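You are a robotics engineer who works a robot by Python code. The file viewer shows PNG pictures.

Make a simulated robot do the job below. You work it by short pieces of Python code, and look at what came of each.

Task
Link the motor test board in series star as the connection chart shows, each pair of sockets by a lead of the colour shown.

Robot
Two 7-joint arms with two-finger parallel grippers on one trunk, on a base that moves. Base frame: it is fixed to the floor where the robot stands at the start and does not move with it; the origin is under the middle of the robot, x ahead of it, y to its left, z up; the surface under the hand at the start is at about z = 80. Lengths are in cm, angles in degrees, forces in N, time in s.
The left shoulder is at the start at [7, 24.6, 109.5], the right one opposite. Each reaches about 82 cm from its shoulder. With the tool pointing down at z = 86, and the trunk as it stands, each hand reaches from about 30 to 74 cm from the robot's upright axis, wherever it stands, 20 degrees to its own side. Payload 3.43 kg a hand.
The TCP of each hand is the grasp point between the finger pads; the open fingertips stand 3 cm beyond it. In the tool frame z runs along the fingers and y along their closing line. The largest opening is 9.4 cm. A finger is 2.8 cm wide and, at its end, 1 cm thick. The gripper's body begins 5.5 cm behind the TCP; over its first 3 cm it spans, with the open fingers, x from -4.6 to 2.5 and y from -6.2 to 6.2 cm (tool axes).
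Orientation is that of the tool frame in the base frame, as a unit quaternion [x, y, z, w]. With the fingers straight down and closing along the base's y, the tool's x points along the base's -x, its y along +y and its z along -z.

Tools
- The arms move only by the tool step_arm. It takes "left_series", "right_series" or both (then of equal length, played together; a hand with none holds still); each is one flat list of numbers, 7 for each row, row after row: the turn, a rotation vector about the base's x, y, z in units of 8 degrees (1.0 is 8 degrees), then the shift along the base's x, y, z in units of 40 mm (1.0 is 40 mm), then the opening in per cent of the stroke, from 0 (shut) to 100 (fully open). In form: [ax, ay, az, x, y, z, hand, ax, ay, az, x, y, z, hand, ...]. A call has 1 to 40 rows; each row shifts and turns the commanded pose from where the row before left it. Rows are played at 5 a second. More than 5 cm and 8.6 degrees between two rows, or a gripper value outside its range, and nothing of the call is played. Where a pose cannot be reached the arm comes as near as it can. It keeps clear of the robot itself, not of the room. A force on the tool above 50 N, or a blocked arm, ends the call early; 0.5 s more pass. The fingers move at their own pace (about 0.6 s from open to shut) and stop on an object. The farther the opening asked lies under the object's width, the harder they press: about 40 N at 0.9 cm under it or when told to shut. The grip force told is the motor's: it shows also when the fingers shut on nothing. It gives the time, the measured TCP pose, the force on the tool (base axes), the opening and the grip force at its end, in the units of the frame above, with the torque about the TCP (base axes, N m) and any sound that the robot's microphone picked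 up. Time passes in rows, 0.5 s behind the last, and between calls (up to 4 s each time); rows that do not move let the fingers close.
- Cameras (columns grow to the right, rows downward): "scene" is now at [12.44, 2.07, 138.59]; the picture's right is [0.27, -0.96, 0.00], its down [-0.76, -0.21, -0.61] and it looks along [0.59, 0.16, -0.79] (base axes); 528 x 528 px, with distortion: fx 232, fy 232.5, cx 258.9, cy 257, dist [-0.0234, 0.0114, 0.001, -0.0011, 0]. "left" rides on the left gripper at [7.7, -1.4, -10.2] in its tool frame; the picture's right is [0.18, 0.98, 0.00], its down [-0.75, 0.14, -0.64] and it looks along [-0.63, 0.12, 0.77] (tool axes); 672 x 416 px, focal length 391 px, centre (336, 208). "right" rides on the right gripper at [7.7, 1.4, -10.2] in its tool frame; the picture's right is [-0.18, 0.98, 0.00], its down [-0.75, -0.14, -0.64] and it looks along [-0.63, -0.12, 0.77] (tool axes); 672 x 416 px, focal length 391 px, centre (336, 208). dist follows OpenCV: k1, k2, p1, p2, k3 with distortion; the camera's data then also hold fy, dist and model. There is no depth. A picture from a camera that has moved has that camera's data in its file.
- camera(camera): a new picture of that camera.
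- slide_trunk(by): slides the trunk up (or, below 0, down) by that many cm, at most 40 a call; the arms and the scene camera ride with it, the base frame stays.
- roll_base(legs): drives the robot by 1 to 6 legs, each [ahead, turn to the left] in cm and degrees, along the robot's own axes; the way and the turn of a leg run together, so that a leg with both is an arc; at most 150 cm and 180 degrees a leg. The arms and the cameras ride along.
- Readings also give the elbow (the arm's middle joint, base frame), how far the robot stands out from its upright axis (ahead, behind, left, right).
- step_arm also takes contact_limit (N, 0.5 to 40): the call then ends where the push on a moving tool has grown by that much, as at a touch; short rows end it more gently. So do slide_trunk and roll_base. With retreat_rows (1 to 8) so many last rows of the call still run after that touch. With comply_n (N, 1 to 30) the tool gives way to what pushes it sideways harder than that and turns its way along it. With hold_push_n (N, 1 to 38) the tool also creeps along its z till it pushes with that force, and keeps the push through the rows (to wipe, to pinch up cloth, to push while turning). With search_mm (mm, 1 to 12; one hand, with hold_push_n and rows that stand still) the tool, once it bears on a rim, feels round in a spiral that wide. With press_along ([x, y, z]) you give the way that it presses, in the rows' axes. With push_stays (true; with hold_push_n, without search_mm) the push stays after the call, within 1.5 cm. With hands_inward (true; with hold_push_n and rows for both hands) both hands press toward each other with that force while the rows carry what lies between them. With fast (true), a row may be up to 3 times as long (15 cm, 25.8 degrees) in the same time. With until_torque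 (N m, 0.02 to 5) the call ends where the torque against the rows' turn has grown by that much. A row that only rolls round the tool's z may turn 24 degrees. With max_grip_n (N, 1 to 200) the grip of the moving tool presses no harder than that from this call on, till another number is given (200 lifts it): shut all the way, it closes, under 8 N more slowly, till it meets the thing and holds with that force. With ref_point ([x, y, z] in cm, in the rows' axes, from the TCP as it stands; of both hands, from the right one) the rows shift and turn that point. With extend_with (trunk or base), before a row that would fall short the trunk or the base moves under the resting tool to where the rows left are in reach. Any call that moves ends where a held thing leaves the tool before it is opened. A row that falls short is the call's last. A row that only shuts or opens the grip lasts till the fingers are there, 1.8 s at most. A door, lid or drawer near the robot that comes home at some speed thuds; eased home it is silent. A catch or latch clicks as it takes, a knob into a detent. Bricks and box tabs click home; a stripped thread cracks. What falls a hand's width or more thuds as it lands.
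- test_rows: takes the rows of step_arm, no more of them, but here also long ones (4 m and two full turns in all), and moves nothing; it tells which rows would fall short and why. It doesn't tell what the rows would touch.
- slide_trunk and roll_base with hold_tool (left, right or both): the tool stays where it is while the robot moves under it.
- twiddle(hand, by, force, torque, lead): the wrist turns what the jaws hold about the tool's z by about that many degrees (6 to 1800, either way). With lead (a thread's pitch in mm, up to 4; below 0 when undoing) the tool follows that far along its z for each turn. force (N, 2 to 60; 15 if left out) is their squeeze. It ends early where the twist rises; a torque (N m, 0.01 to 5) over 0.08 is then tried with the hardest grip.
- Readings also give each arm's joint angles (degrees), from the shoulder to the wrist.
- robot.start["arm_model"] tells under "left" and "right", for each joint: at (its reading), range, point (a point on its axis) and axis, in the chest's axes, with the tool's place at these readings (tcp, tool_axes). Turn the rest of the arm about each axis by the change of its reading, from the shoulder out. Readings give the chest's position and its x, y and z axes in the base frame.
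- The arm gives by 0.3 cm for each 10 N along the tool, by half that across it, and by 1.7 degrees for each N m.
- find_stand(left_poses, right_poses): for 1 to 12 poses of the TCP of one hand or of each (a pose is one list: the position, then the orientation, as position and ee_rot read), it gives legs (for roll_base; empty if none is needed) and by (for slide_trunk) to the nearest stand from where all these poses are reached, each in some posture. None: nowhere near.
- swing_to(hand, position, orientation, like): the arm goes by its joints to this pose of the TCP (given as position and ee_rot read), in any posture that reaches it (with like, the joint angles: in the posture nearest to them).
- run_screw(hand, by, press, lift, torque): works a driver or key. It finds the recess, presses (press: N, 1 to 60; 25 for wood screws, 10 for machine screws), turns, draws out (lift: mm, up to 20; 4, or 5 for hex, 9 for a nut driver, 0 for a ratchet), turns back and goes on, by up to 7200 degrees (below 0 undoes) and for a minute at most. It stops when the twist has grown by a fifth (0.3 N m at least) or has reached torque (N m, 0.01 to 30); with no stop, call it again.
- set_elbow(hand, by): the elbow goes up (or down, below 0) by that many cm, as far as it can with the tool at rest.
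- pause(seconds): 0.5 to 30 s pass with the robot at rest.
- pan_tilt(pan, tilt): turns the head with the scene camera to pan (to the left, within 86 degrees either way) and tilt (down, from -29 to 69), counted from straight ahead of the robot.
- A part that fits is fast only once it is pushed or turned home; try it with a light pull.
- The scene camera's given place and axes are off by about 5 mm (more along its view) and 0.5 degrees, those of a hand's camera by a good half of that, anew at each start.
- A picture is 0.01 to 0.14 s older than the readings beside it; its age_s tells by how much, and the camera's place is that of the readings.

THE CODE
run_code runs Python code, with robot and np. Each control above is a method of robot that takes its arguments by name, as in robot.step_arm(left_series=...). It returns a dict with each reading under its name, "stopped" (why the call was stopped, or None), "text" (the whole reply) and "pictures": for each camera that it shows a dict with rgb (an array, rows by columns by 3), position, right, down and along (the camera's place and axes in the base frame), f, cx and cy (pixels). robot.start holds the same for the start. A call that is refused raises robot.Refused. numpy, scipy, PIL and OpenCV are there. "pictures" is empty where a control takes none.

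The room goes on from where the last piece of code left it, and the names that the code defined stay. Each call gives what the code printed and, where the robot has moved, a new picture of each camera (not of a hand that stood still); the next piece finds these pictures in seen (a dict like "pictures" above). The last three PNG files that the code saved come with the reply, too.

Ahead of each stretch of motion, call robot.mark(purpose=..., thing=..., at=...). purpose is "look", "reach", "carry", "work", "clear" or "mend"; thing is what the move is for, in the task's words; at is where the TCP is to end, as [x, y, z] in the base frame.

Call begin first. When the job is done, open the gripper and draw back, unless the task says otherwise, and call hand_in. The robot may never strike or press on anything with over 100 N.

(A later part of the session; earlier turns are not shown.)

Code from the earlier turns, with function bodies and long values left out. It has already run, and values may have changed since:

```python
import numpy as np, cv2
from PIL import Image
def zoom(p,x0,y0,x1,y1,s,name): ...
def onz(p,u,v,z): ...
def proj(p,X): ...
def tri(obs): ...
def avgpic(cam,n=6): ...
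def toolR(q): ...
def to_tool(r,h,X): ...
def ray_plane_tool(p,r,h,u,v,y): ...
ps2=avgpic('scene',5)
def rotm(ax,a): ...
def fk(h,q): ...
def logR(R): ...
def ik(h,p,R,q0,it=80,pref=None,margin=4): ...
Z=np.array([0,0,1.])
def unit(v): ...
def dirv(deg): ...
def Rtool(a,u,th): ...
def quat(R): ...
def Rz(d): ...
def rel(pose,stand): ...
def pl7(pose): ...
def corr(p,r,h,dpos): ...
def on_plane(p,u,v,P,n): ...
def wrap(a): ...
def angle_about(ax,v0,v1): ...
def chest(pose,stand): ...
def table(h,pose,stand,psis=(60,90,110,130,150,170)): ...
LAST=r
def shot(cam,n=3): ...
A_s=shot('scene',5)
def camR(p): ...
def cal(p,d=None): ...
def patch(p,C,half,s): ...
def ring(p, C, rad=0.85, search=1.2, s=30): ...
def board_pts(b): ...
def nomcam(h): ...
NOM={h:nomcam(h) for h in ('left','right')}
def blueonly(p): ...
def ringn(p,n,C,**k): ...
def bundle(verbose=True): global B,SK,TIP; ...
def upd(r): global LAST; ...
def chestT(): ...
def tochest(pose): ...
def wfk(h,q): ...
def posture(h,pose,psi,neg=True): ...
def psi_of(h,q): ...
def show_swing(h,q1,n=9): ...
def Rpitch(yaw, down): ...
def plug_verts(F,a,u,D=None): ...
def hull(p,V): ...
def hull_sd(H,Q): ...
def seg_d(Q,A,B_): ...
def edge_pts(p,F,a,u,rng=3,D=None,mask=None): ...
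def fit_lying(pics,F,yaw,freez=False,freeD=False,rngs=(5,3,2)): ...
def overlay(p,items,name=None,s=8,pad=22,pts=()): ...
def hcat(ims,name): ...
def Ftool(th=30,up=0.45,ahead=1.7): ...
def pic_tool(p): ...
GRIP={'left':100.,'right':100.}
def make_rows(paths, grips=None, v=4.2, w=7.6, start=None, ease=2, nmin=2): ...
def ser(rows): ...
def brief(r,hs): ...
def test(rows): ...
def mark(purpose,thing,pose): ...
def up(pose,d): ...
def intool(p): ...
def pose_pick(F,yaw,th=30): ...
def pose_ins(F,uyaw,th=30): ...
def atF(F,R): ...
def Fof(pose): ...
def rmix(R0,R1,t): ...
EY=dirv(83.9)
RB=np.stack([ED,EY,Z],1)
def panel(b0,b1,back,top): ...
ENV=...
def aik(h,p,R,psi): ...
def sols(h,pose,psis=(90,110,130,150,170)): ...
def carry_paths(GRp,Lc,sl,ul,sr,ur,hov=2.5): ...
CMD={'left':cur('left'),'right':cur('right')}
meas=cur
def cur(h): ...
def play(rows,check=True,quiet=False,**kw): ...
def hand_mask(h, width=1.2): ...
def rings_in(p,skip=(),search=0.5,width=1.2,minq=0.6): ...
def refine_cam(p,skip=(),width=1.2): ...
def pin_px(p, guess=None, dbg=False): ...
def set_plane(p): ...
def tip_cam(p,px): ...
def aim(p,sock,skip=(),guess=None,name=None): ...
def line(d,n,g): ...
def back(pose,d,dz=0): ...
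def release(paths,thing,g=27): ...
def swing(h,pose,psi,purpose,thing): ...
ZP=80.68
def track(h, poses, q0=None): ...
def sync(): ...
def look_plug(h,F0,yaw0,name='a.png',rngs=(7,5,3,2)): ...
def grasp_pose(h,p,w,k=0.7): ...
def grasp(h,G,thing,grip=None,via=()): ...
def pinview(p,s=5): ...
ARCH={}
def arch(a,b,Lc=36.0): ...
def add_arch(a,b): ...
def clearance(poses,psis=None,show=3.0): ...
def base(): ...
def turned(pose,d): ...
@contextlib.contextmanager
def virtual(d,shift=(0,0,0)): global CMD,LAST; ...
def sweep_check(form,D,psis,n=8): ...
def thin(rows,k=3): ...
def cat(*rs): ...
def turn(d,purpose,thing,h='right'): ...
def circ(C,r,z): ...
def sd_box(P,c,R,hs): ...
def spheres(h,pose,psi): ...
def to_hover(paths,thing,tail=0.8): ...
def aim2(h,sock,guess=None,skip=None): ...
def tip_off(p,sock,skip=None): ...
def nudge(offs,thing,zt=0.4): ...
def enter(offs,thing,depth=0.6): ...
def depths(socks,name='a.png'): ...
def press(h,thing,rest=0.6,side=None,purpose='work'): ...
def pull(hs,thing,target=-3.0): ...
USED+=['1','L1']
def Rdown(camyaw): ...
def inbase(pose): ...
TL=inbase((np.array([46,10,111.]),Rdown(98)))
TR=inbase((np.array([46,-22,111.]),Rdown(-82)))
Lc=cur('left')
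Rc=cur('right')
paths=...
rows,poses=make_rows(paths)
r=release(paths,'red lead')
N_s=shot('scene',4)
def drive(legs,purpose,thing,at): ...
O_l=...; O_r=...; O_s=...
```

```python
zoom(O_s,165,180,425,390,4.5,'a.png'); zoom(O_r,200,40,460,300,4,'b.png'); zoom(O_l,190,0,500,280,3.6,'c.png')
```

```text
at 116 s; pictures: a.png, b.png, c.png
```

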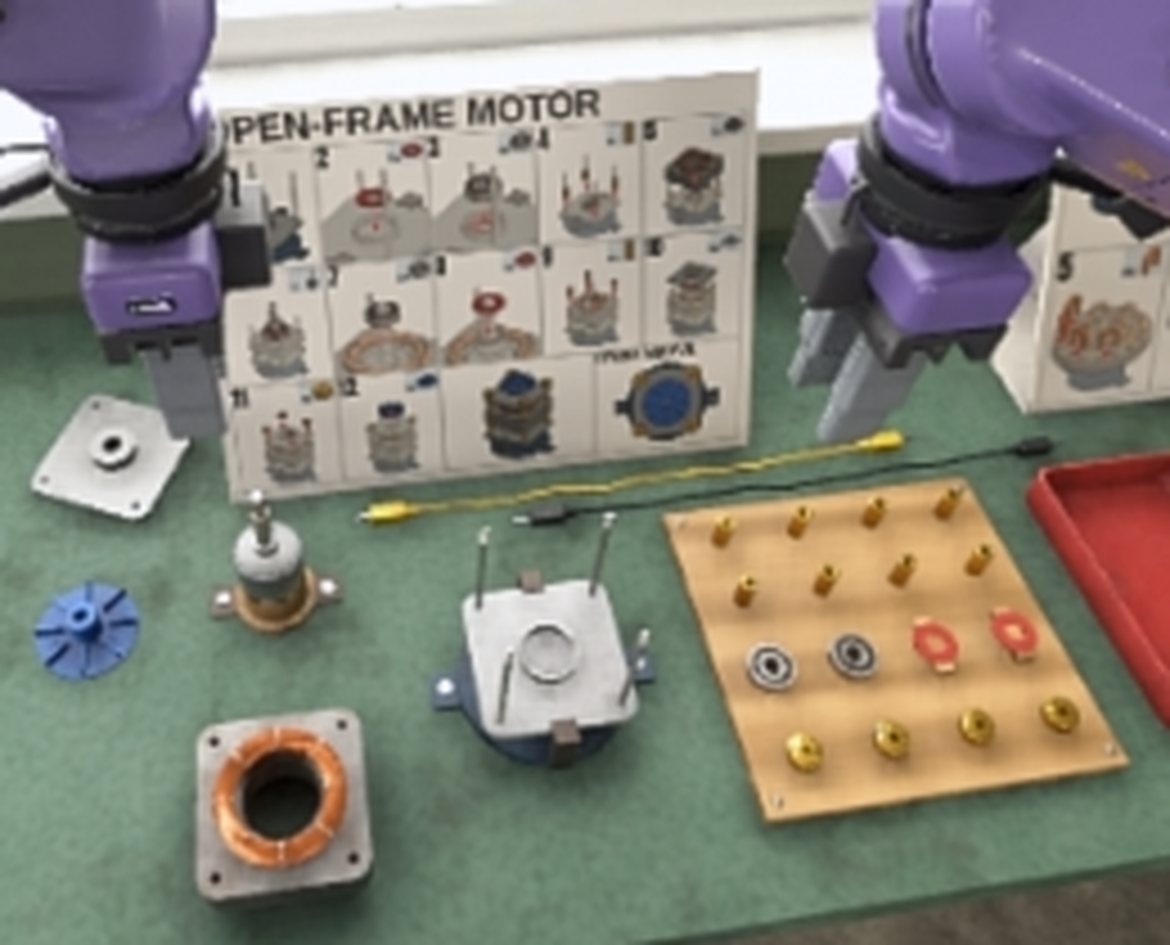

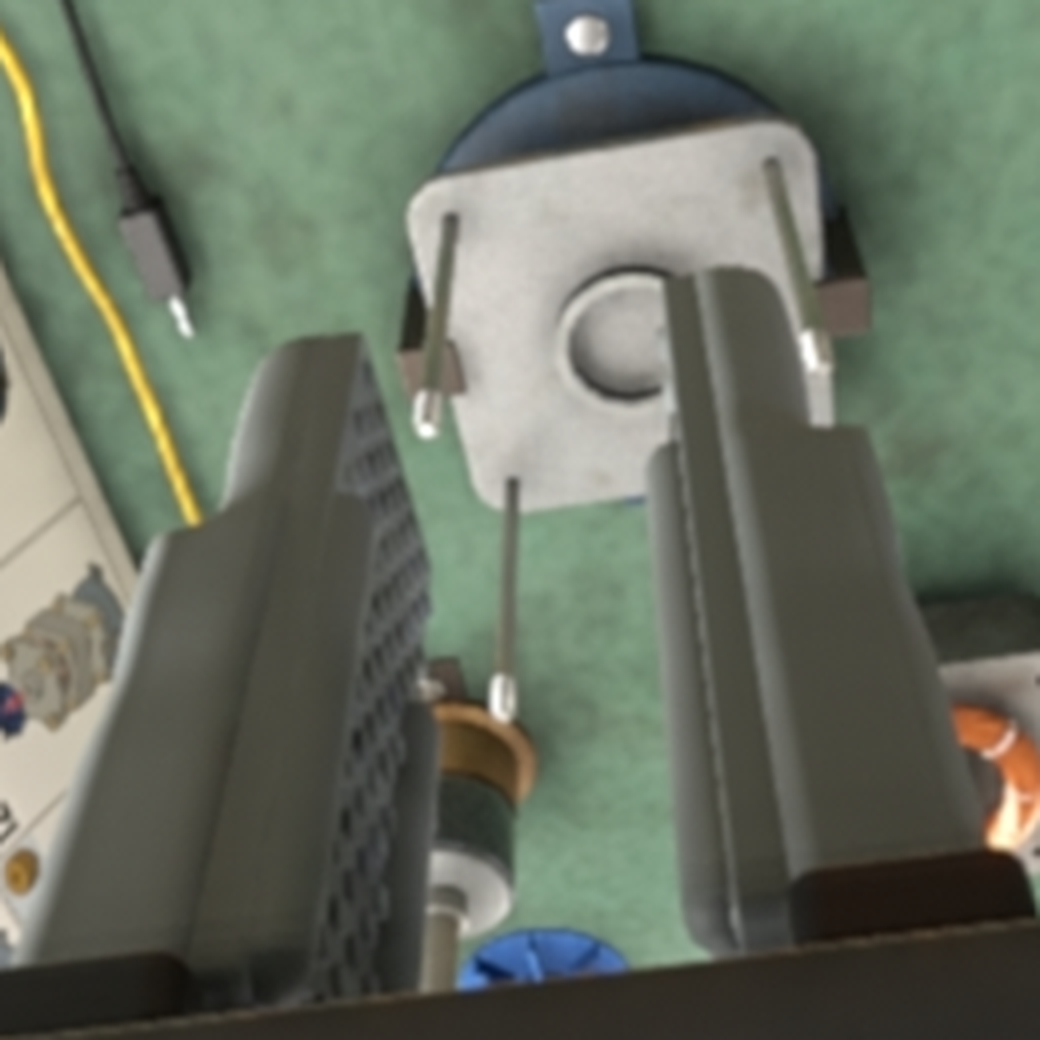

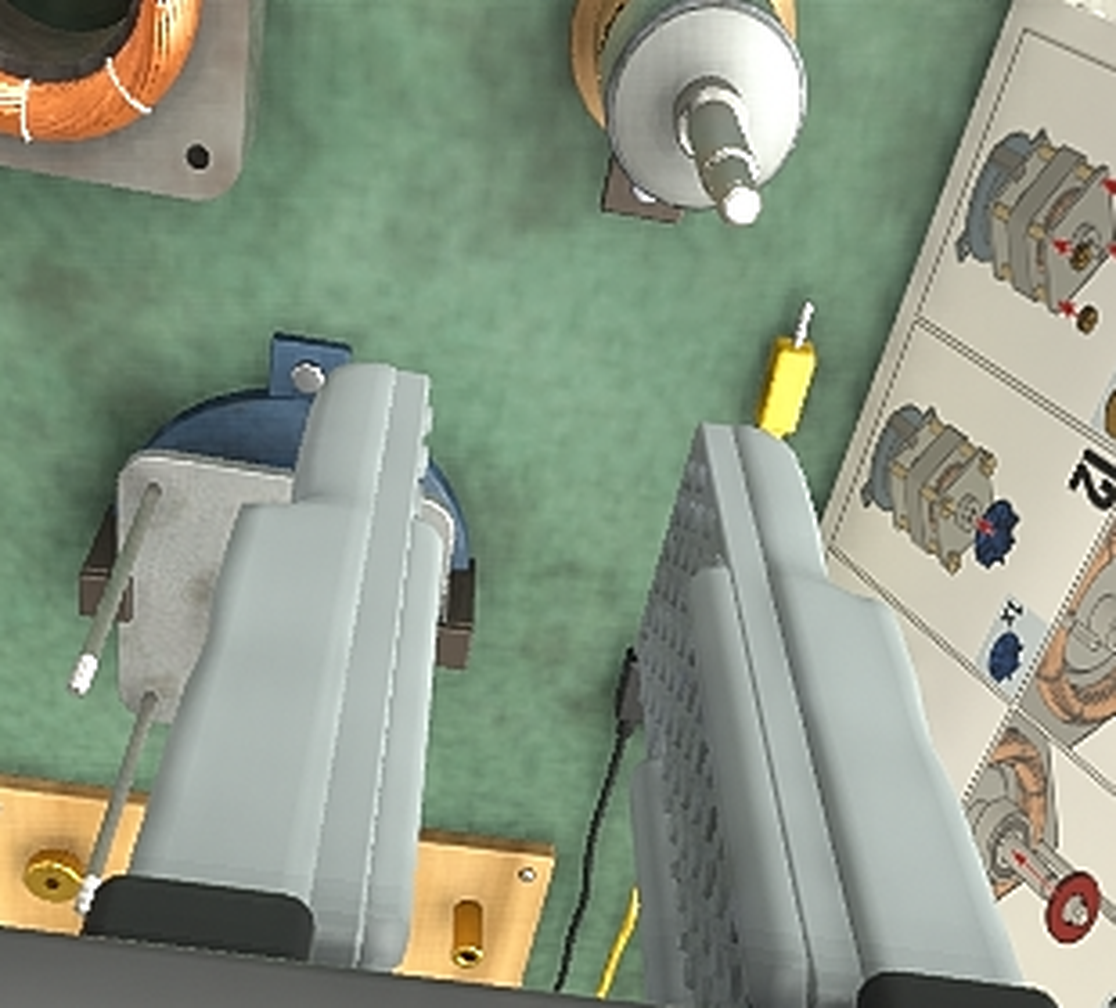

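```python
qs,qr,ql=cal(O_s),cal(O_r),cal(O_l)
S_=lambda u,v:(qs,165+u/4.5-.4,180+v/4.5-.4); R_=lambda u,v:(qr,200+u/4-.4,40+v/4-.4); L_=lambda u,v:(ql,190+u/3.6-.4,v/3.6-.4)
rodL,e=tri([S_(485,532),R_(503,715)]); print('rod back left',rodL.round(1),e)
rodR,e=tri([S_(610,516),R_(426,432)]); print('rod back right',rodR.round(1),e)
rotor,e=tri([S_(256,497),L_(742,205)]); print('rotor',rotor.round(1),e)
print('chart2 bottom',onz(*S_(233,502),80.3).round(1),onz(*S_(748,447),80.3).round(1),onz(*L_(1000,20),80.3).round(1),onz(*L_(822,520),80.3).round(1),onz(*R_(0,255),80.3).round(1))
print('chart2 top right',tri([S_(759,70),(cal(ps2),60+487/2.8-.4,60+265/2.8-.4)]), on_plane(*S_(759,70),onz(*S_(748,447),80.3),EY).round(1))
print('chart2 pts',tri([S_(423,381),L_(1005,657)]),tri([S_(319,390),L_(1115,420)])[0].round(1),tri([S_(487,302),L_(1072,905)]))
wy,m,n=fit_lying([ql],onz(*L_(795,345),ZP),84); print('yellow',wy[:4].round(2),m,n)
wb,m,n=fit_lying([qr],onz(*R_(170,295),ZP),84); print('black',wb[:4].round(2),m,n)
hcat([overlay(ql,[(wy[:3],dirv(wy[3]),Z)]),overlay(qr,[(wb[:3],dirv(wb[3]),Z)])],'a.png')
```

```text
rod back left [ 50.9 -13.   93.8] [array([-0.1, -0.2]), array([ 0.5, -0.4])]
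rod back right [ 50.1 -20.9  93.8] [array([-0.1, -0.1]), array([ 0.4, -0.4])]
rotor [57.4  0.3 93. ] [array([ 0.3, -0.3]), array([-0.8, -1.7])]
chart2 bottom [66.1  2.5 80.3] [ 61.3 -39.2  80.3] [65.8  1.3 80.3] [ 64.3 -14.2  80.3] [ 63.2 -21.9  80.3]
chart2 top right (array([ 77.33556102, -41.39841315, 105.49468498]), [array([-0.2,  0.1]), array([ 0.1, -0.1])]) [ 76.4 -40.8 106.2]
chart2 pts (array([ 67.95817186, -13.35014994,  88.58822513]), [array([ 0.1, -0.4]), array([-1. , -1.1])]) [68.2 -5.4 89.5] (array([ 70.44392219, -18.87862385,  93.1422602 ]), [array([ 0., -0.]), array([-0.1, -0.1])])
yellow [62.06 -7.95 80.68 94.47] 0.9425336030676238 45
black [ 58.95 -19.51  80.68  84.17] 0.1771236110074732 47
at 116 s; pictures: a.png
```

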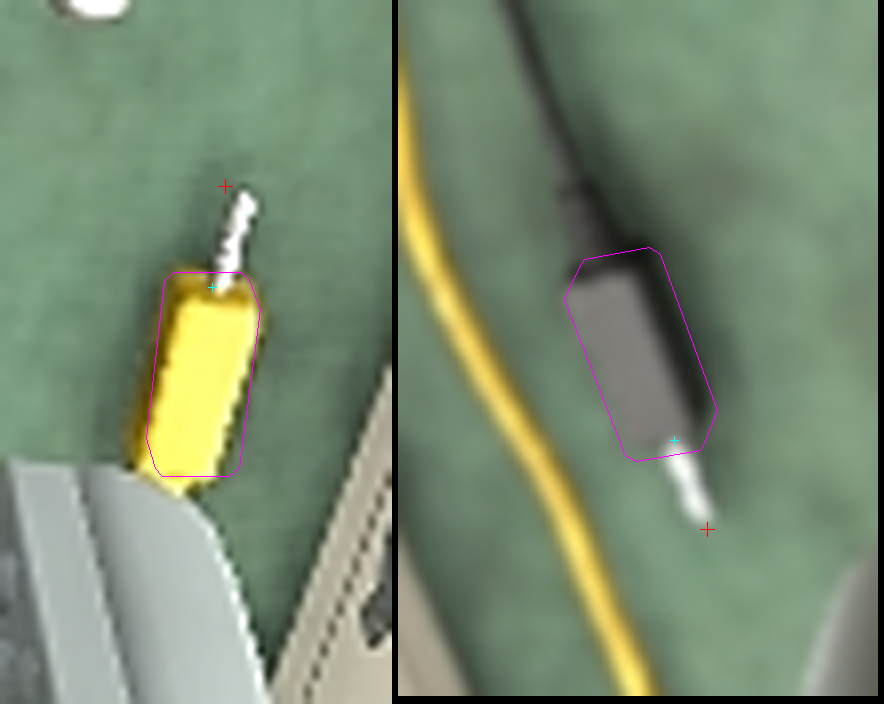

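```python
def boxpts(x,y,z): return np.array([[a,b,c] for a in x for b in y for c in z],float)
def hand_boxes(h,w=2.4):
    s=-1 if h=='left' else 1; N=NOM[h]
    cam=np.array([N['position']+a*N['right']+b*N['down']+c*N['along'] for a in(-1.6,1.6) for b in(-1.6,1.6) for c in(0.2,-2.8)])
    return {'rail':boxpts((-2.9,2.5),(-6.2,6.2),(-5.5,-7.3)),'body':boxpts((-2.9,2.9),(-6.2,6.2),(-7.3,-11)),'block':boxpts((-6.2,-2.9),(-2.5,2.5),(-8,-13)),'cam':cam,
            'f+':boxpts((-1.4,1.4),(w/2,w/2+1),(3,0.5)),'f-':boxpts((-1.4,1.4),(-w/2,-w/2-1),(3,0.5)),'g+':boxpts((-1.4,1.4),(w/2,w/2+1.9),(0.5,-5.5)),'g-':boxpts((-1.4,1.4),(-w/2,-w/2-1.9),(0.5,-5.5))}
def draw_hand(q,h,pose,box,s):
    x0,y0,x1,y1=box; i=cv2.resize(np.ascontiguousarray(q['rgb'][y0:y1,x0:x1]),None,fx=s,fy=s,interpolation=cv2.INTER_CUBIC)
    for k,V in hand_boxes(h,LAST[h+'_width']).items():
        if k[0] in 'fg': continue
        U=((proj(q,pose[0]+V@pose[1].T)-[x0,y0]+.5)*s).astype(int)
        for a in range(8):
            for b in (1,2,4):
                if a&b==0: cv2.line(i,tuple(map(int,U[a])),tuple(map(int,U[a|b])),(255,255,0) if k!='block' else (255,0,0),1)
    return i
hcat([draw_hand(qs,'left',meas('left'),(130,195,240,290),7),draw_hand(qs,'right',meas('right'),(325,195,425,290),7)],'a.png')
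Image.fromarray(draw_hand(cal(A_s),'right',(np.array([42.99,41.94,116.49]),toolR([0.087,0.996,0,0])),(240,200,410,360),6)).save('b.png')
```

```text
at 116 s; pictures: a.png, b.png
```

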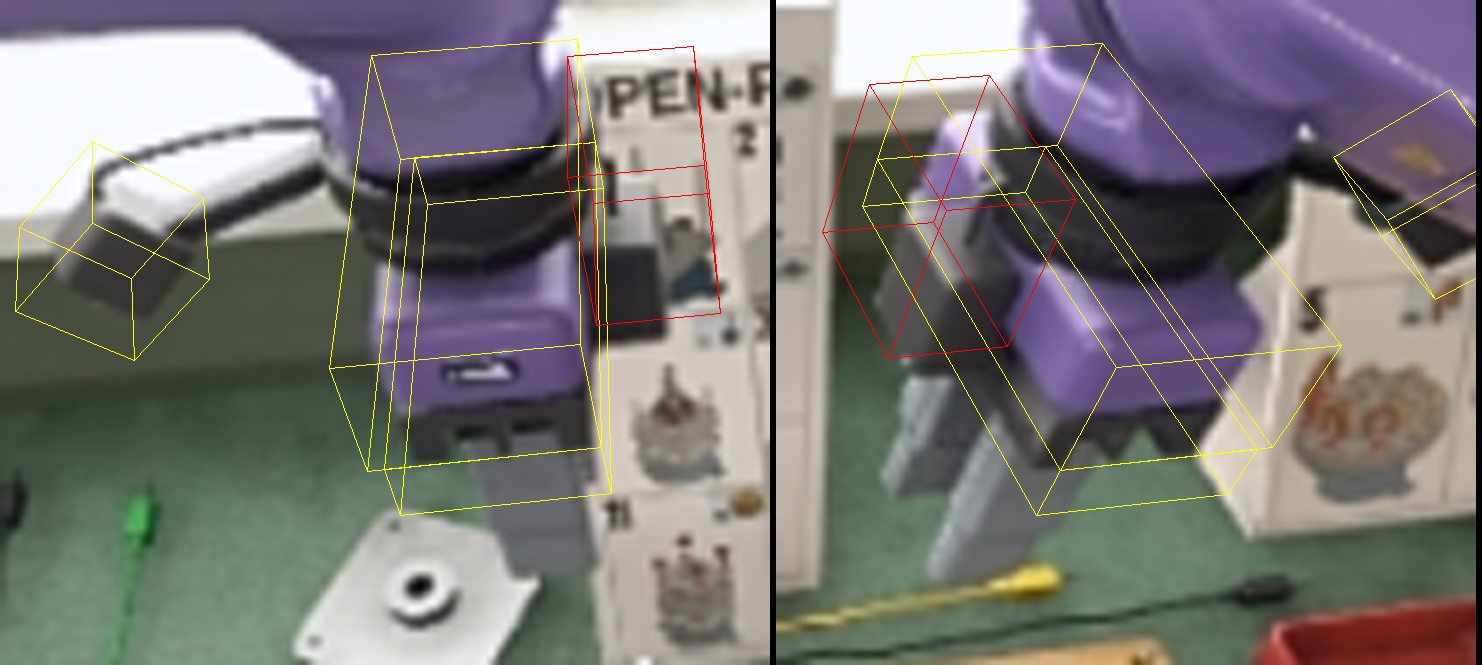

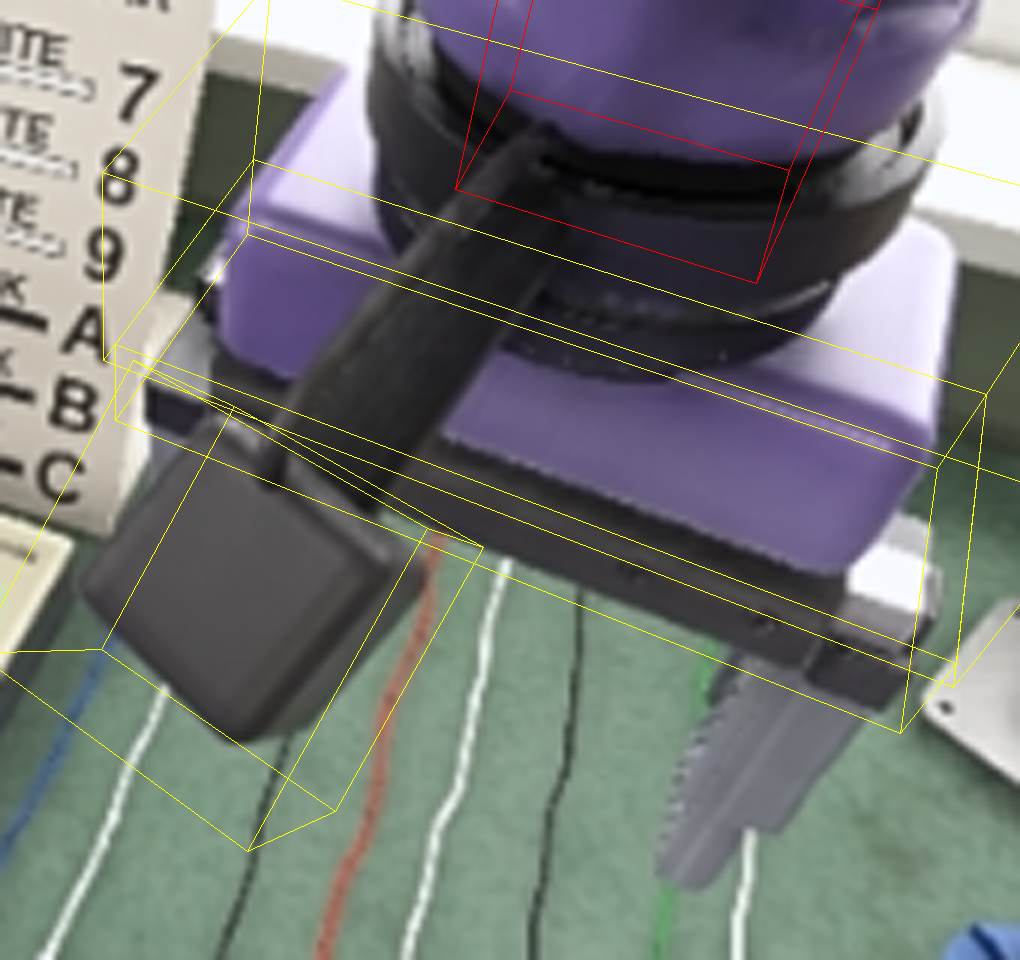

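```python
def spheres(h,pose,psi):
    p,R=pose; s=-1 if h=='left' else 1; L=[]
    for z in (0,-2,-4): L.append(('finger',[0,0,z],1.6))
    for y in (-2.2,2.2):
        for z in (-1,-4): L.append(('fing2',[0,y,z],1.3))
    for y in (-2.6,0,2.6): L.append(('body',[0,y,-7.9],2.5))
    for x in (-1.7,1.7):
        for y in (-4.2,4.2):
            for z in (-6.4,-9.3): L.append(('body',[x,y,z],1.1))
    for y in (-1,1): L.append(('block',[-3.2,y,-9],1.8))
    for z in (-12,-15): L.append(('flange',[0,0,z],3.7))
    L+=[('cam',[8.4,1.5*s,-11.0],1.9),('cam',[5.5,1.0*s,-12.6],1.2)]
    L=[(n,p+R@np.array(c,float),r) for n,c,r in L]
    c,Rc=chestT(); Sx=c+Rc@[7,-24.62*s,0]; W=p-19*R[:,2]; d=W-Sx; Ln=min(np.linalg.norm(d),62.6); n=unit(d)
    dn=unit(-Z-n*(-Z@n)); out=np.cross(n,dn)*(-s); e=np.cos(np.radians(psi))*dn+np.sin(np.radians(psi))*out
    a=(29.05**2-33.63**2+Ln*Ln)/(2*Ln); E=Sx+a*n+np.sqrt(max(0,29.05**2-a*a))*e
    L.append(('wrist',W,5.5))
    for t in np.linspace(.15,1,7): L.append(('fore',W+(E-W)*t,5.0 if t<1 else 6.5))
    for t in np.linspace(.2,.8,4): L.append(('upper',E+(Sx-E)*t,6.5))
    return [l[0] for l in L],np.array([l[1] for l in L]),np.array([l[2] for l in L])
ENV['chart2']=panel([61.1,-39.2,80.1],[65.9,2.5,80.1],13.5,106)
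ENV['rotor']=(np.array([57.3,0.3,86.5]),None,np.array([.6,.6,6.6])); ENV['rotor2']=(np.array([57.2,0.3,84]),None,np.array([2.6,2.6,4.2]))
ENV['rods']=(np.array([46.7,-16.5,87]),RB,np.array([4.2,4.2,6.9]))
def Ft(th,upc,ahead): return Ftool(th,upc,ahead)
def pose_top(F,yaw,th,roll=0,typeU=False,ahead=2.55,clear=0.25):
    a=dirv(yaw); R=rotm(a,np.radians(roll))@Rtool(a,Z,th); f=Ftool(th,0.6-clear,ahead); p=np.array(F,float)-R@f
    if typeU: R=R@np.diag([-1,-1,1.])
    return p,R
wy=np.r_[62.15,-8.05,ZP,84.5]
GY=pose_top(wy[:3],wy[3],75,-5,clear=0.35); print(GY[0].round(2),GY[1][:,2].round(2))
PREY=back(GY,3.5)
rows,poses=make_rows({'left':[(back(GY,15)[0]+[-1,0,0],rmix(cur('left')[1],GY[1],0.85)),PREY,GY]}); print(test(rows)); clearance(poses,show=4)
```

```text
[ 61.7  -10.04  83.67] [ 0.11  0.25 -0.96]
every row is in reach
clear {'arms': (6.0, 6, 'wrist', 'body'), 'l:chart2': (1.1, 11, 'fing2'), 'l:rods': (3.9, 9, 'body'), 'l:bench': (3.0, 11, 'fing2'), 'l:rotor': (3.8, 11, 'cam')} plug gap max 37.8
  arches {}
at 116 s; pictures: scene
```

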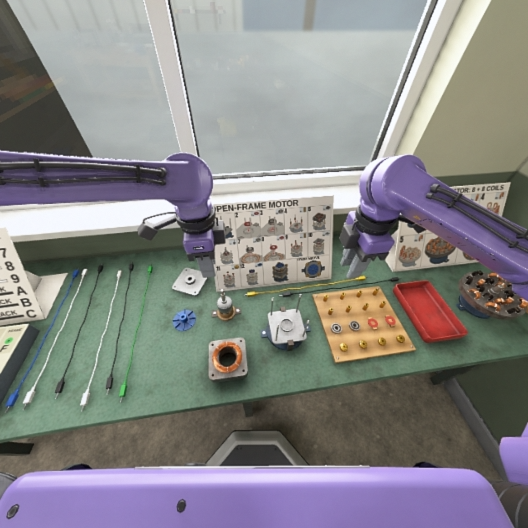

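```python
rows,poses=make_rows({'left':[(back(GY,15)[0]+[-1,0,0],rmix(cur('left')[1],GY[1],0.85)),PREY]},{'left':[24,22]})
mark('reach','yellow lead',PREY); r=play(rows)
K_l,w=look_plug('left',wy[:3],wy[3])
q=cal(K_l); print('chart foot',[onz(q,u,v,80.2).round(1) for u,v in ((450,50),(440,120))])
```

```text
t 118.7 stopped None | {}
  left [61.35, -11.13, 86.99] F [-0.6, -0.6, 0.2] w 2.08 g 0.1 q [97.2, -16.8, 36.3, 45.9, -30.5, -82.4, -6.6] psi,L [145.  60.]
   off cmd [ 0.03 -0.22 -0.04] [0.15 0.07 0.03]
left plug [62.11 -7.88 80.68 82.79] fit 0.41 132 moved [-0.04  0.17] cam-cmd [ 0.14 -0.03  0.06] read-cmd [ 0.03 -0.22 -0.04]
chart foot [array([67.2, -6.9, 80.2]), array([ 67.3, -10.1,  80.2])]
at 119 s; pictures: scene, left, a.png
```

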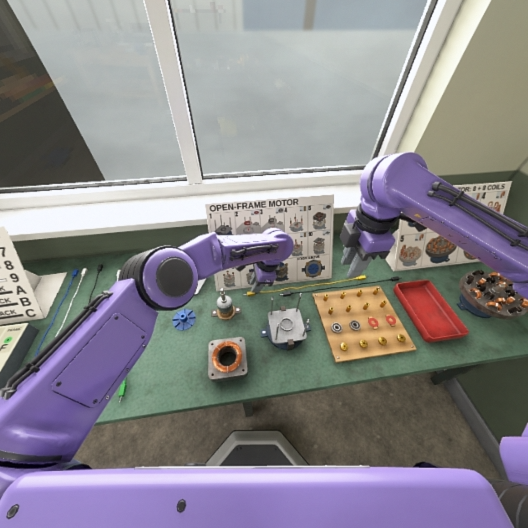

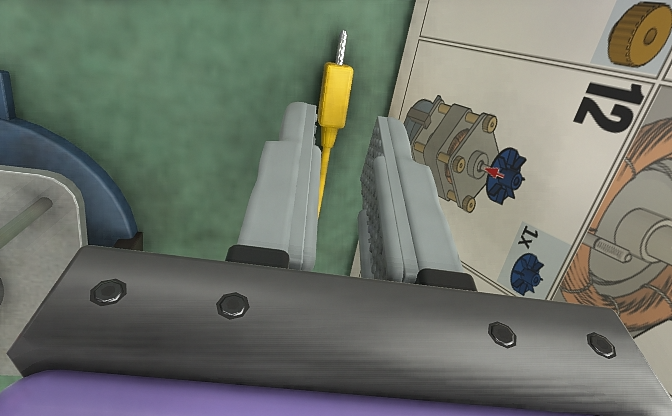

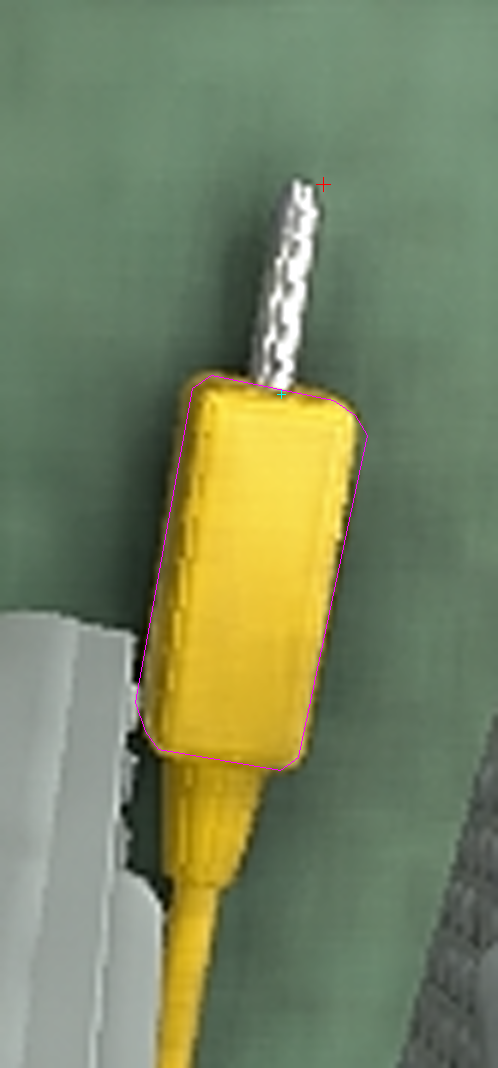

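```python
print('chart foot',[onz(q,u,v,80.2).round(1) for u,v in ((415,2),(391,108))])
GY=pose_top([62.02,-7.85,ZP],84,75,-5,clear=0.33)
def grasp_plain(h,G,thing):
    g=GRIP[h]; rows,poses=make_rows({h:[back(G,0.5)]},v=1.6,ease=1); t=G[1][:,2]*0.25/4
    R_=np.vstack([rows[h],[np.r_[0,0,0,t,g],np.r_[0,0,0,t,g],[0,0,0,0,0,0,g],[0,0,0,0,0,0,0]]])
    mark('reach',thing,G); return play({h:R_},contact_limit=8)
r=grasp_plain('left',GY,'yellow lead')
def Rfw(yaw,pitch,camaway=False):   # tool down, leaning forward by pitch; camera toward the robot unless camaway
    return rotm(dirv(yaw+90),np.radians(-pitch))@Rdown(yaw if camaway else yaw+180)
hd=base()[2]
CL=inbase((np.array([43,15,131.]),Rfw(0,35))); CR=inbase((np.array([43,-14,131.]),Rfw(0,35,True)))
Lc=cur('left')
Lp=[back(Lc,6),(Lc[0]+[-2,-4,22],rmix(Lc[1],CL[1],0.1)),(np.array([55,-11,122.]),rmix(Lc[1],CL[1],0.35)),(np.array([52,-1,130.]),rmix(Lc[1],CL[1],0.7)),CL]
rows,poses=make_rows({'left':Lp},v=3.2); print(len(rows['left']),test(rows)); clearance(poses,show=4)
for (q_,e) in track('left',poses['left'])[::4]: print(q_.round(0),round(e,2),np.round(psi_of('left',q_)))
```

```text
chart foot [array([65.2, -5.2, 80.2]), array([64.8, -9.7, 80.2])]
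t 121.2 stopped None | {}
  left [61.67, -9.95, 83.59] F [0.0, -0.2, 0.7] w 1.08 g 40.4 q [92.9, -16.7, 34.0, 43.8, -32.6, -78.9, -8.8] psi,L [145.  60.]
   off cmd [ 0.12 -0.12 -0.06] [0.1  0.21 0.05]
23 every row is in reach
clear {'arms': (5.6, 10, 'wrist', 'wrist'), 'l:bench': (3.0, 0, 'fing2'), 'l:chart2': (1.3, 0, 'fing2'), 'l:rotor': (3.6, 0, 'cam'), 'l:rods': (3.7, 1, 'body')} plug gap max 41.3
  arches {}
[ 94. -16.  34.  46. -33. -78.  -8.] 0.01 [146.  60.]
[106. -16.  39.  52. -26. -86.  -4.] 0.0 [147.  59.]
[121. -14.  45.  56. -17. -94.   5.] 0.0 [149.  58.]
[138.  -7.  49.  67.  -9. -96.  17.] 0.0 [152.  55.]
[159.   5.  47.  85.  -7. -89.  34.] 0.0 [158.  50.]
[164.  32.  56. 106. -27. -90.  70.] 0.0 [137.  42.]
at 121 s; pictures: scene, left
```

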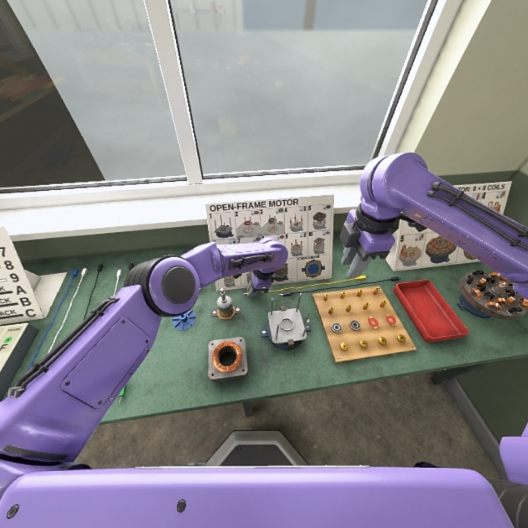

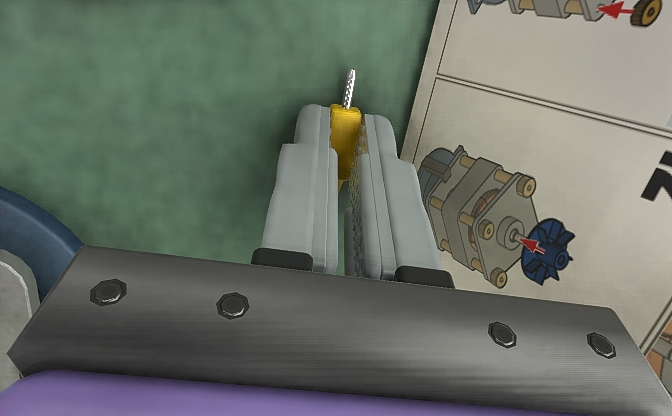

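```python
Lp=[back(Lc,6),(Lc[0]+[-2,-4,22],rmix(Lc[1],CL[1],0.1)),(np.array([56,-10,129.]),rmix(Lc[1],CL[1],0.35))]
rows,poses=make_rows({'left':Lp},v=3.0,ease=3)
mark('carry','yellow lead',Lp[-1]); r=play(rows)
P_s=shot('scene',2); P_r=shot('right',1); zoom(P_s,170,100,400,390,3.6,'a.png')
```

```text
t 125.5 stopped None | {}
  left [56.12, -9.9, 129.06] F [-0.3, 0.4, -1.0] w 1.06 g 40.4 q [147.6, -3.6, 49.4, 61.6, 1.2, -107.8, 24.9] psi,L [155.  57.]
   off cmd [0.12 0.1  0.06] [ 0.15 -0.14  0.19]
at 126 s; pictures: scene, left, a.png
```

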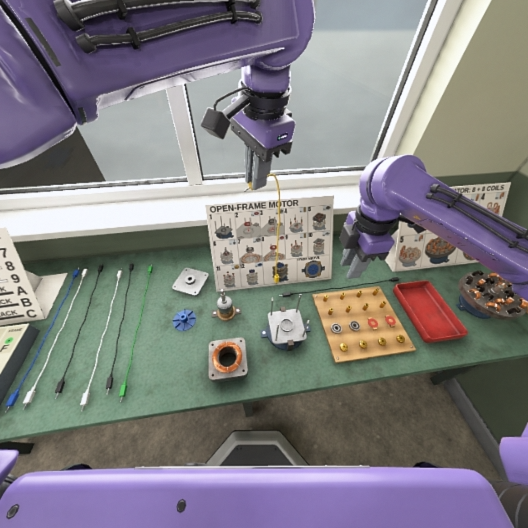

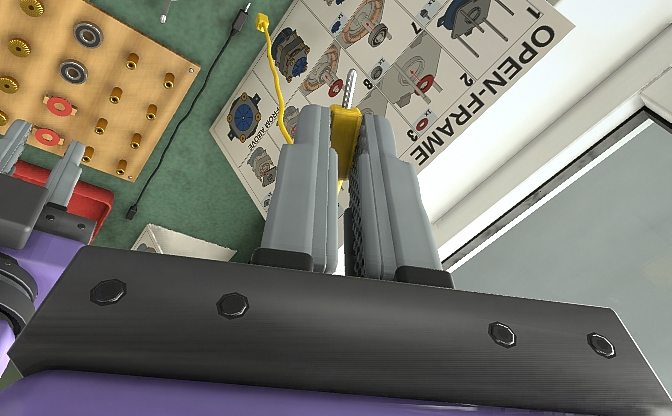

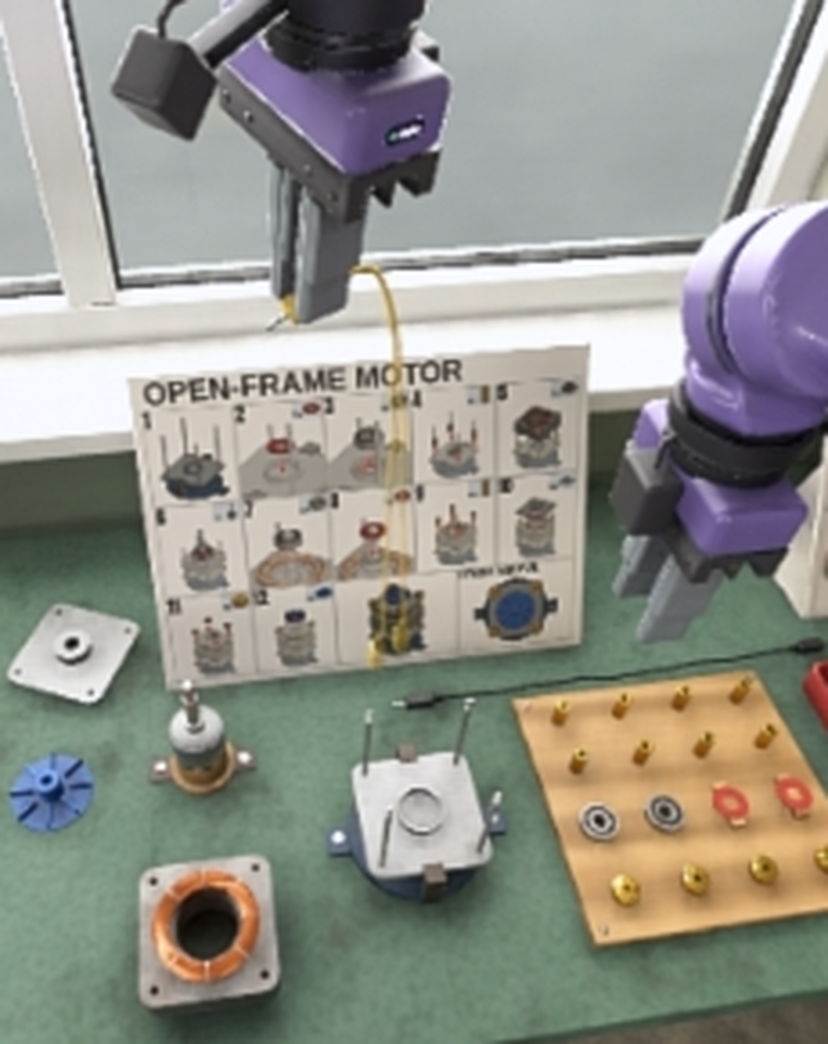

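```python
print(tri([(cal(seen['scene']|{'cam':'scene'}),275.5,279),(cal(seen['left']|{'cam':'left'}),262,22)]))
GB=pose_top(wb[:3],wb[3],90,0,True,ahead=2.65,clear=0.25); PREB=back(GB,3.5); print(GB[0].round(1),GB[1].round(2))
Lc=cur('left'); Rc=cur('right'); CL=up(CL,[0,0,1.5])
Lp=[(np.array([54,-2,133.]),rmix(Lc[1],CL[1],0.5)),CL,CL]
Rp=[Rc,(np.array([56,-25,103.]),rmix(Rc[1],GB[1],0.8)),PREB]
rows,poses=make_rows({'left':Lp,'right':Rp},{'right':[27,25,24]},v=3.0,w=6,ease=3); print(len(rows['left']),test(rows)); clearance(poses,show=4)
_,p2=make_rows({'right':[GB]},start={'right':PREB}); clearance(p2,show=4)
```

```text
(array([ 59.58753115, -17.09533668,  89.87763441]), [array([ 1. , -0.4]), array([ 1.2, -3. ])])
[ 58.8 -20.8  83.3] [[-0.1  -0.99  0.  ]
 [-0.99  0.1   0.  ]
 [-0.    0.   -1.  ]]
20 every row is in reach
clear {'arms': (10.8, 0, 'body', 'wrist'), 'r:rods': (3.0, 20, 'body'), 'r:chart2': (3.9, 20, 'fing2')} plug gap max 54.0
  arches {}
clear {'arms': (18.6, 0, 'finger', 'wrist'), 'r:chart2': (2.3, 3, 'fing2'), 'r:rods': (3.0, 3, 'body'), 'r:bench': (2.9, 3, 'fing2')} plug gap max 47.1
  arches {}
at 130 s; pictures: scene
```

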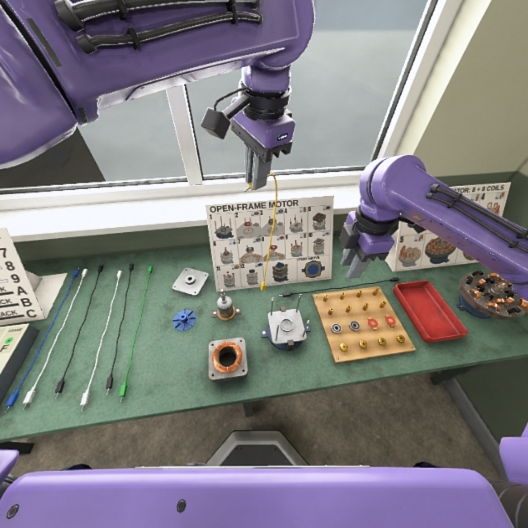

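```python
CL=inbase((np.array([43,16,137.]),Rfw(0,40))); CR=inbase((np.array([43,-12,137.]),Rfw(0,40,True)))
Lp=[(np.array([55,-5,137.]),rmix(Lc[1],CL[1],0.45)),(CL[0]+[2,-4,0.5],rmix(Lc[1],CL[1],0.92)),CL]
rows,poses=make_rows({'left':Lp,'right':Rp},{'right':[27,25,24]},v=3.0,w=6,ease=3); print(len(rows['left']),test(rows)); clearance(poses,show=4)
mark('reach','black lead',PREB); r=play(rows)
if r is not None: K_r,w=look_plug('right',wb[:3],wb[3])
```

```text
19 every row is in reach
clear {'arms': (10.8, 0, 'body', 'wrist'), 'r:rods': (3.0, 19, 'body'), 'r:chart2': (3.9, 19, 'fing2')} plug gap max 58.5
  arches {}
t 134.3 stopped None | {}
  left [51.18, 7.53, 137.03] F [0.2, -0.3, 0.2] w 1.06 g 40.2 q [162.6, 44.1, 67.6, 109.3, -36.4, -101.4, 90.6] psi,L [123.  41.]
  right [58.62, -20.6, 86.87] F [-0.4, -0.4, -0.1] w 2.28 g 0.1 q [66.2, 22.0, 103.1, 71.2, -78.9, -104.9, -17.7] psi,L [73. 54.]
   off cmd [ 0.01 -0.17  0.03] [0.21 0.04 0.02]
   off cmd [-0.2   0.21  0.04] [-0.06  0.41  0.07]
right plug [ 58.99 -19.7   80.68  84.61] fit 0.16 137 moved [ 0.04 -0.19] cam-cmd [-0.18  0.06 -0.13] read-cmd [-0.2   0.21  0.04]
at 135 s; pictures: scene, right, left, a.png
```

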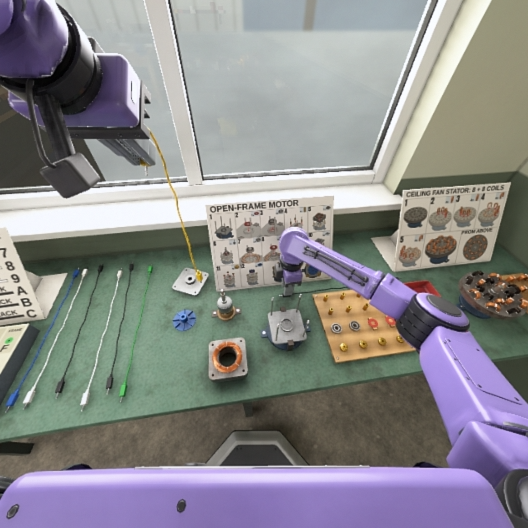

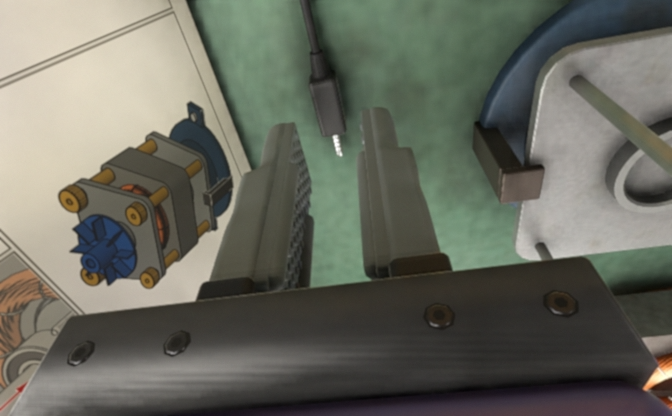

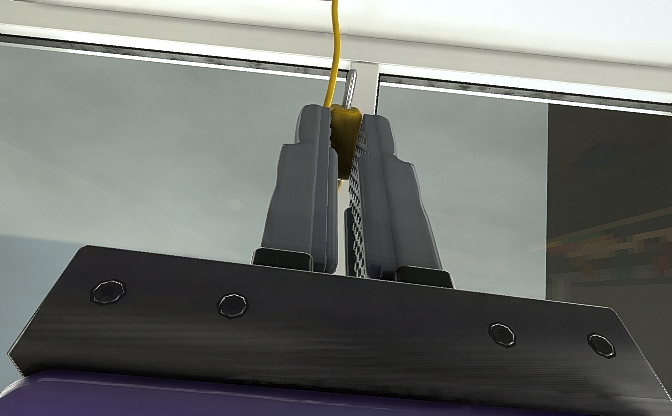

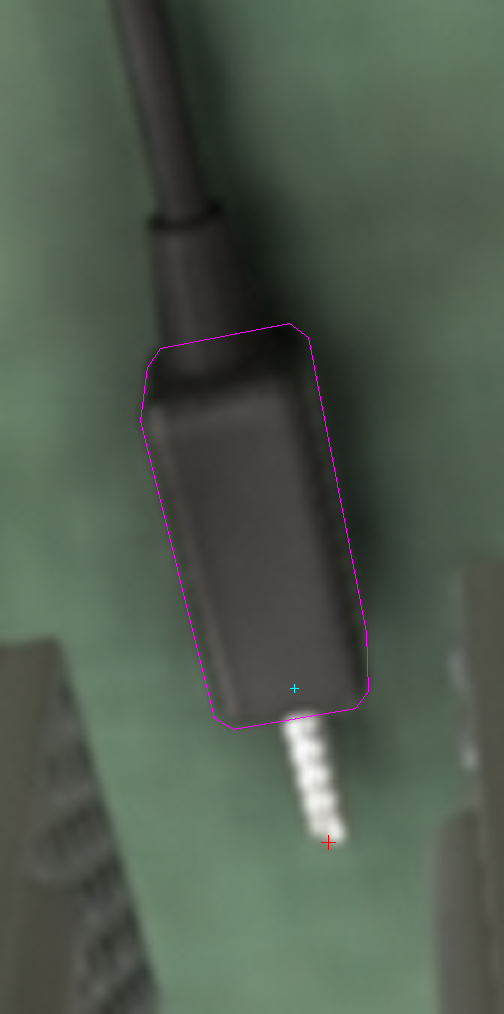

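```python
GB=pose_top(w[:3]-0.7*(pic_tool(K_r)[0]-CMD['right'][0])*[1,1,0],w[3],90,0,True,ahead=2.65,clear=0.25)
r=grasp_plain('right',GB,'black lead'); Rc=cur('right')
CR=inbase((np.array([43,-16,137.]),Rfw(0,40,True)))
def peel(Rc,CR):
    M=rotm(dirv(84),np.radians(-25))@Rc[1]
    return [up(Rc,[0,-0.5,6]),(np.array([57.5,-28,103.]),rmix(Rc[1],M,0.4)),(np.array([56.5,-44,119.]),rmix(Rc[1],M,0.9)),(np.array([55,-50,128.]),rmix(M,CR[1],0.1)),(np.array([52,-42,137.]),rmix(M,CR[1],0.5)),CR]
rows,poses=make_rows({'right':peel(Rc,CR)},v=3.4,ease=3); print(len(rows['right']),test(rows)); clearance(poses,show=4)
for (q_,e) in track('right',poses['right'])[::4]: print(q_.round(0),round(e,2),np.round(psi_of('right',q_)))
```

```text
t 137.9 stopped None | {}
  right [58.81, -21.13, 83.14] F [0.4, -0.7, -0.2] w 1.09 g 39.9 q [64.3, 20.2, 101.1, 66.0, -82.4, -98.8, -23.2] psi,L [74. 56.]
   off cmd [-0.18 -0.09 -0.19] [-0.15  0.33  0.2 ]
30 every row is in reach
clear {'arms': (21.0, 30, 'wrist', 'wrist'), 'r:bench': (2.9, 0, 'fing2'), 'r:chart2': (2.1, 0, 'fing2'), 'r:rods': (3.2, 2, 'body')} plug gap max 61.7
  arches {}
[ 64.  20. 101.  66. -83. -99. -23.] 0.0 [74. 56.]
[  72.   26.  103.   75.  -72. -110.  -15.] 0.0 [75. 53.]
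[  79.   40.  109.   91.  -67. -115.  -13.] 0.0 [76. 48.]
[  84.   51.  116.   90.  -64. -117.  -23.] 0.0 [73. 48.]
[  93.   52.  122.   77.  -60. -124.  -36.] 0.0 [64. 53.]
[ 106.   47.  123.   71.  -53. -140.  -49.] 0.0 [58. 54.]
[ 109.   48.  123.   89.  -44. -147.  -56.] 0.0 [64. 49.]
[ 114.   45.  121.  108.  -34. -148.  -56.] 0.0 [79. 42.]
at 138 s; pictures: scene, right
```

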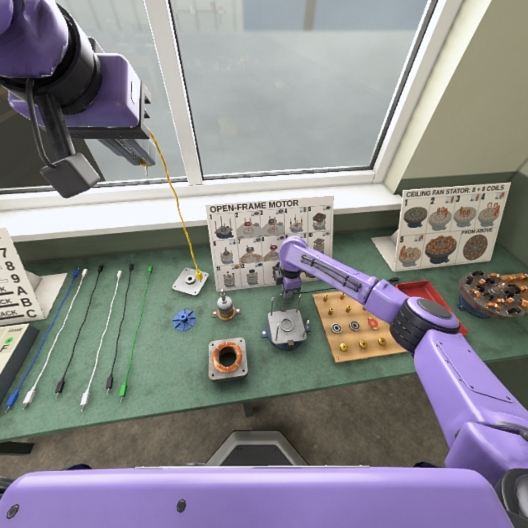

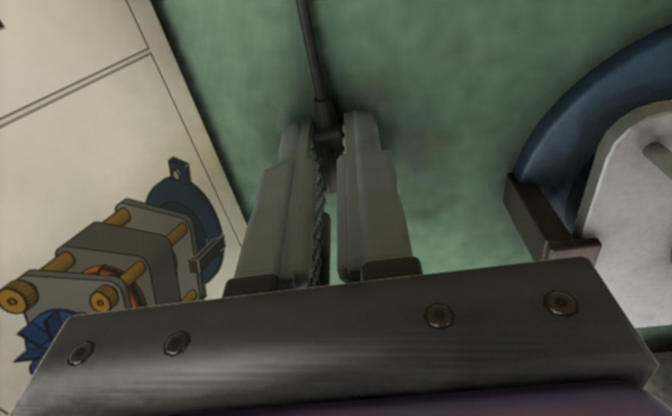

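```python
mark('carry','black lead',CR); r=play(rows)
Q_s=shot('scene',1); zoom(Q_s,150,120,500,400,3,'a.png')
```

```text
t 144.3 stopped None | {}
  right [43.3, -23.37, 136.94] F [-0.2, -0.1, -0.1] w 1.09 g 40.2 q [122.5, 45.3, 113.6, 109.8, -34.3, -140.6, -61.7] psi,L [89. 41.]
   off cmd [-0.13 -0.02 -0.06] [ 0.04  0.17 -0.17]
at 145 s; pictures: scene, right, a.png
```

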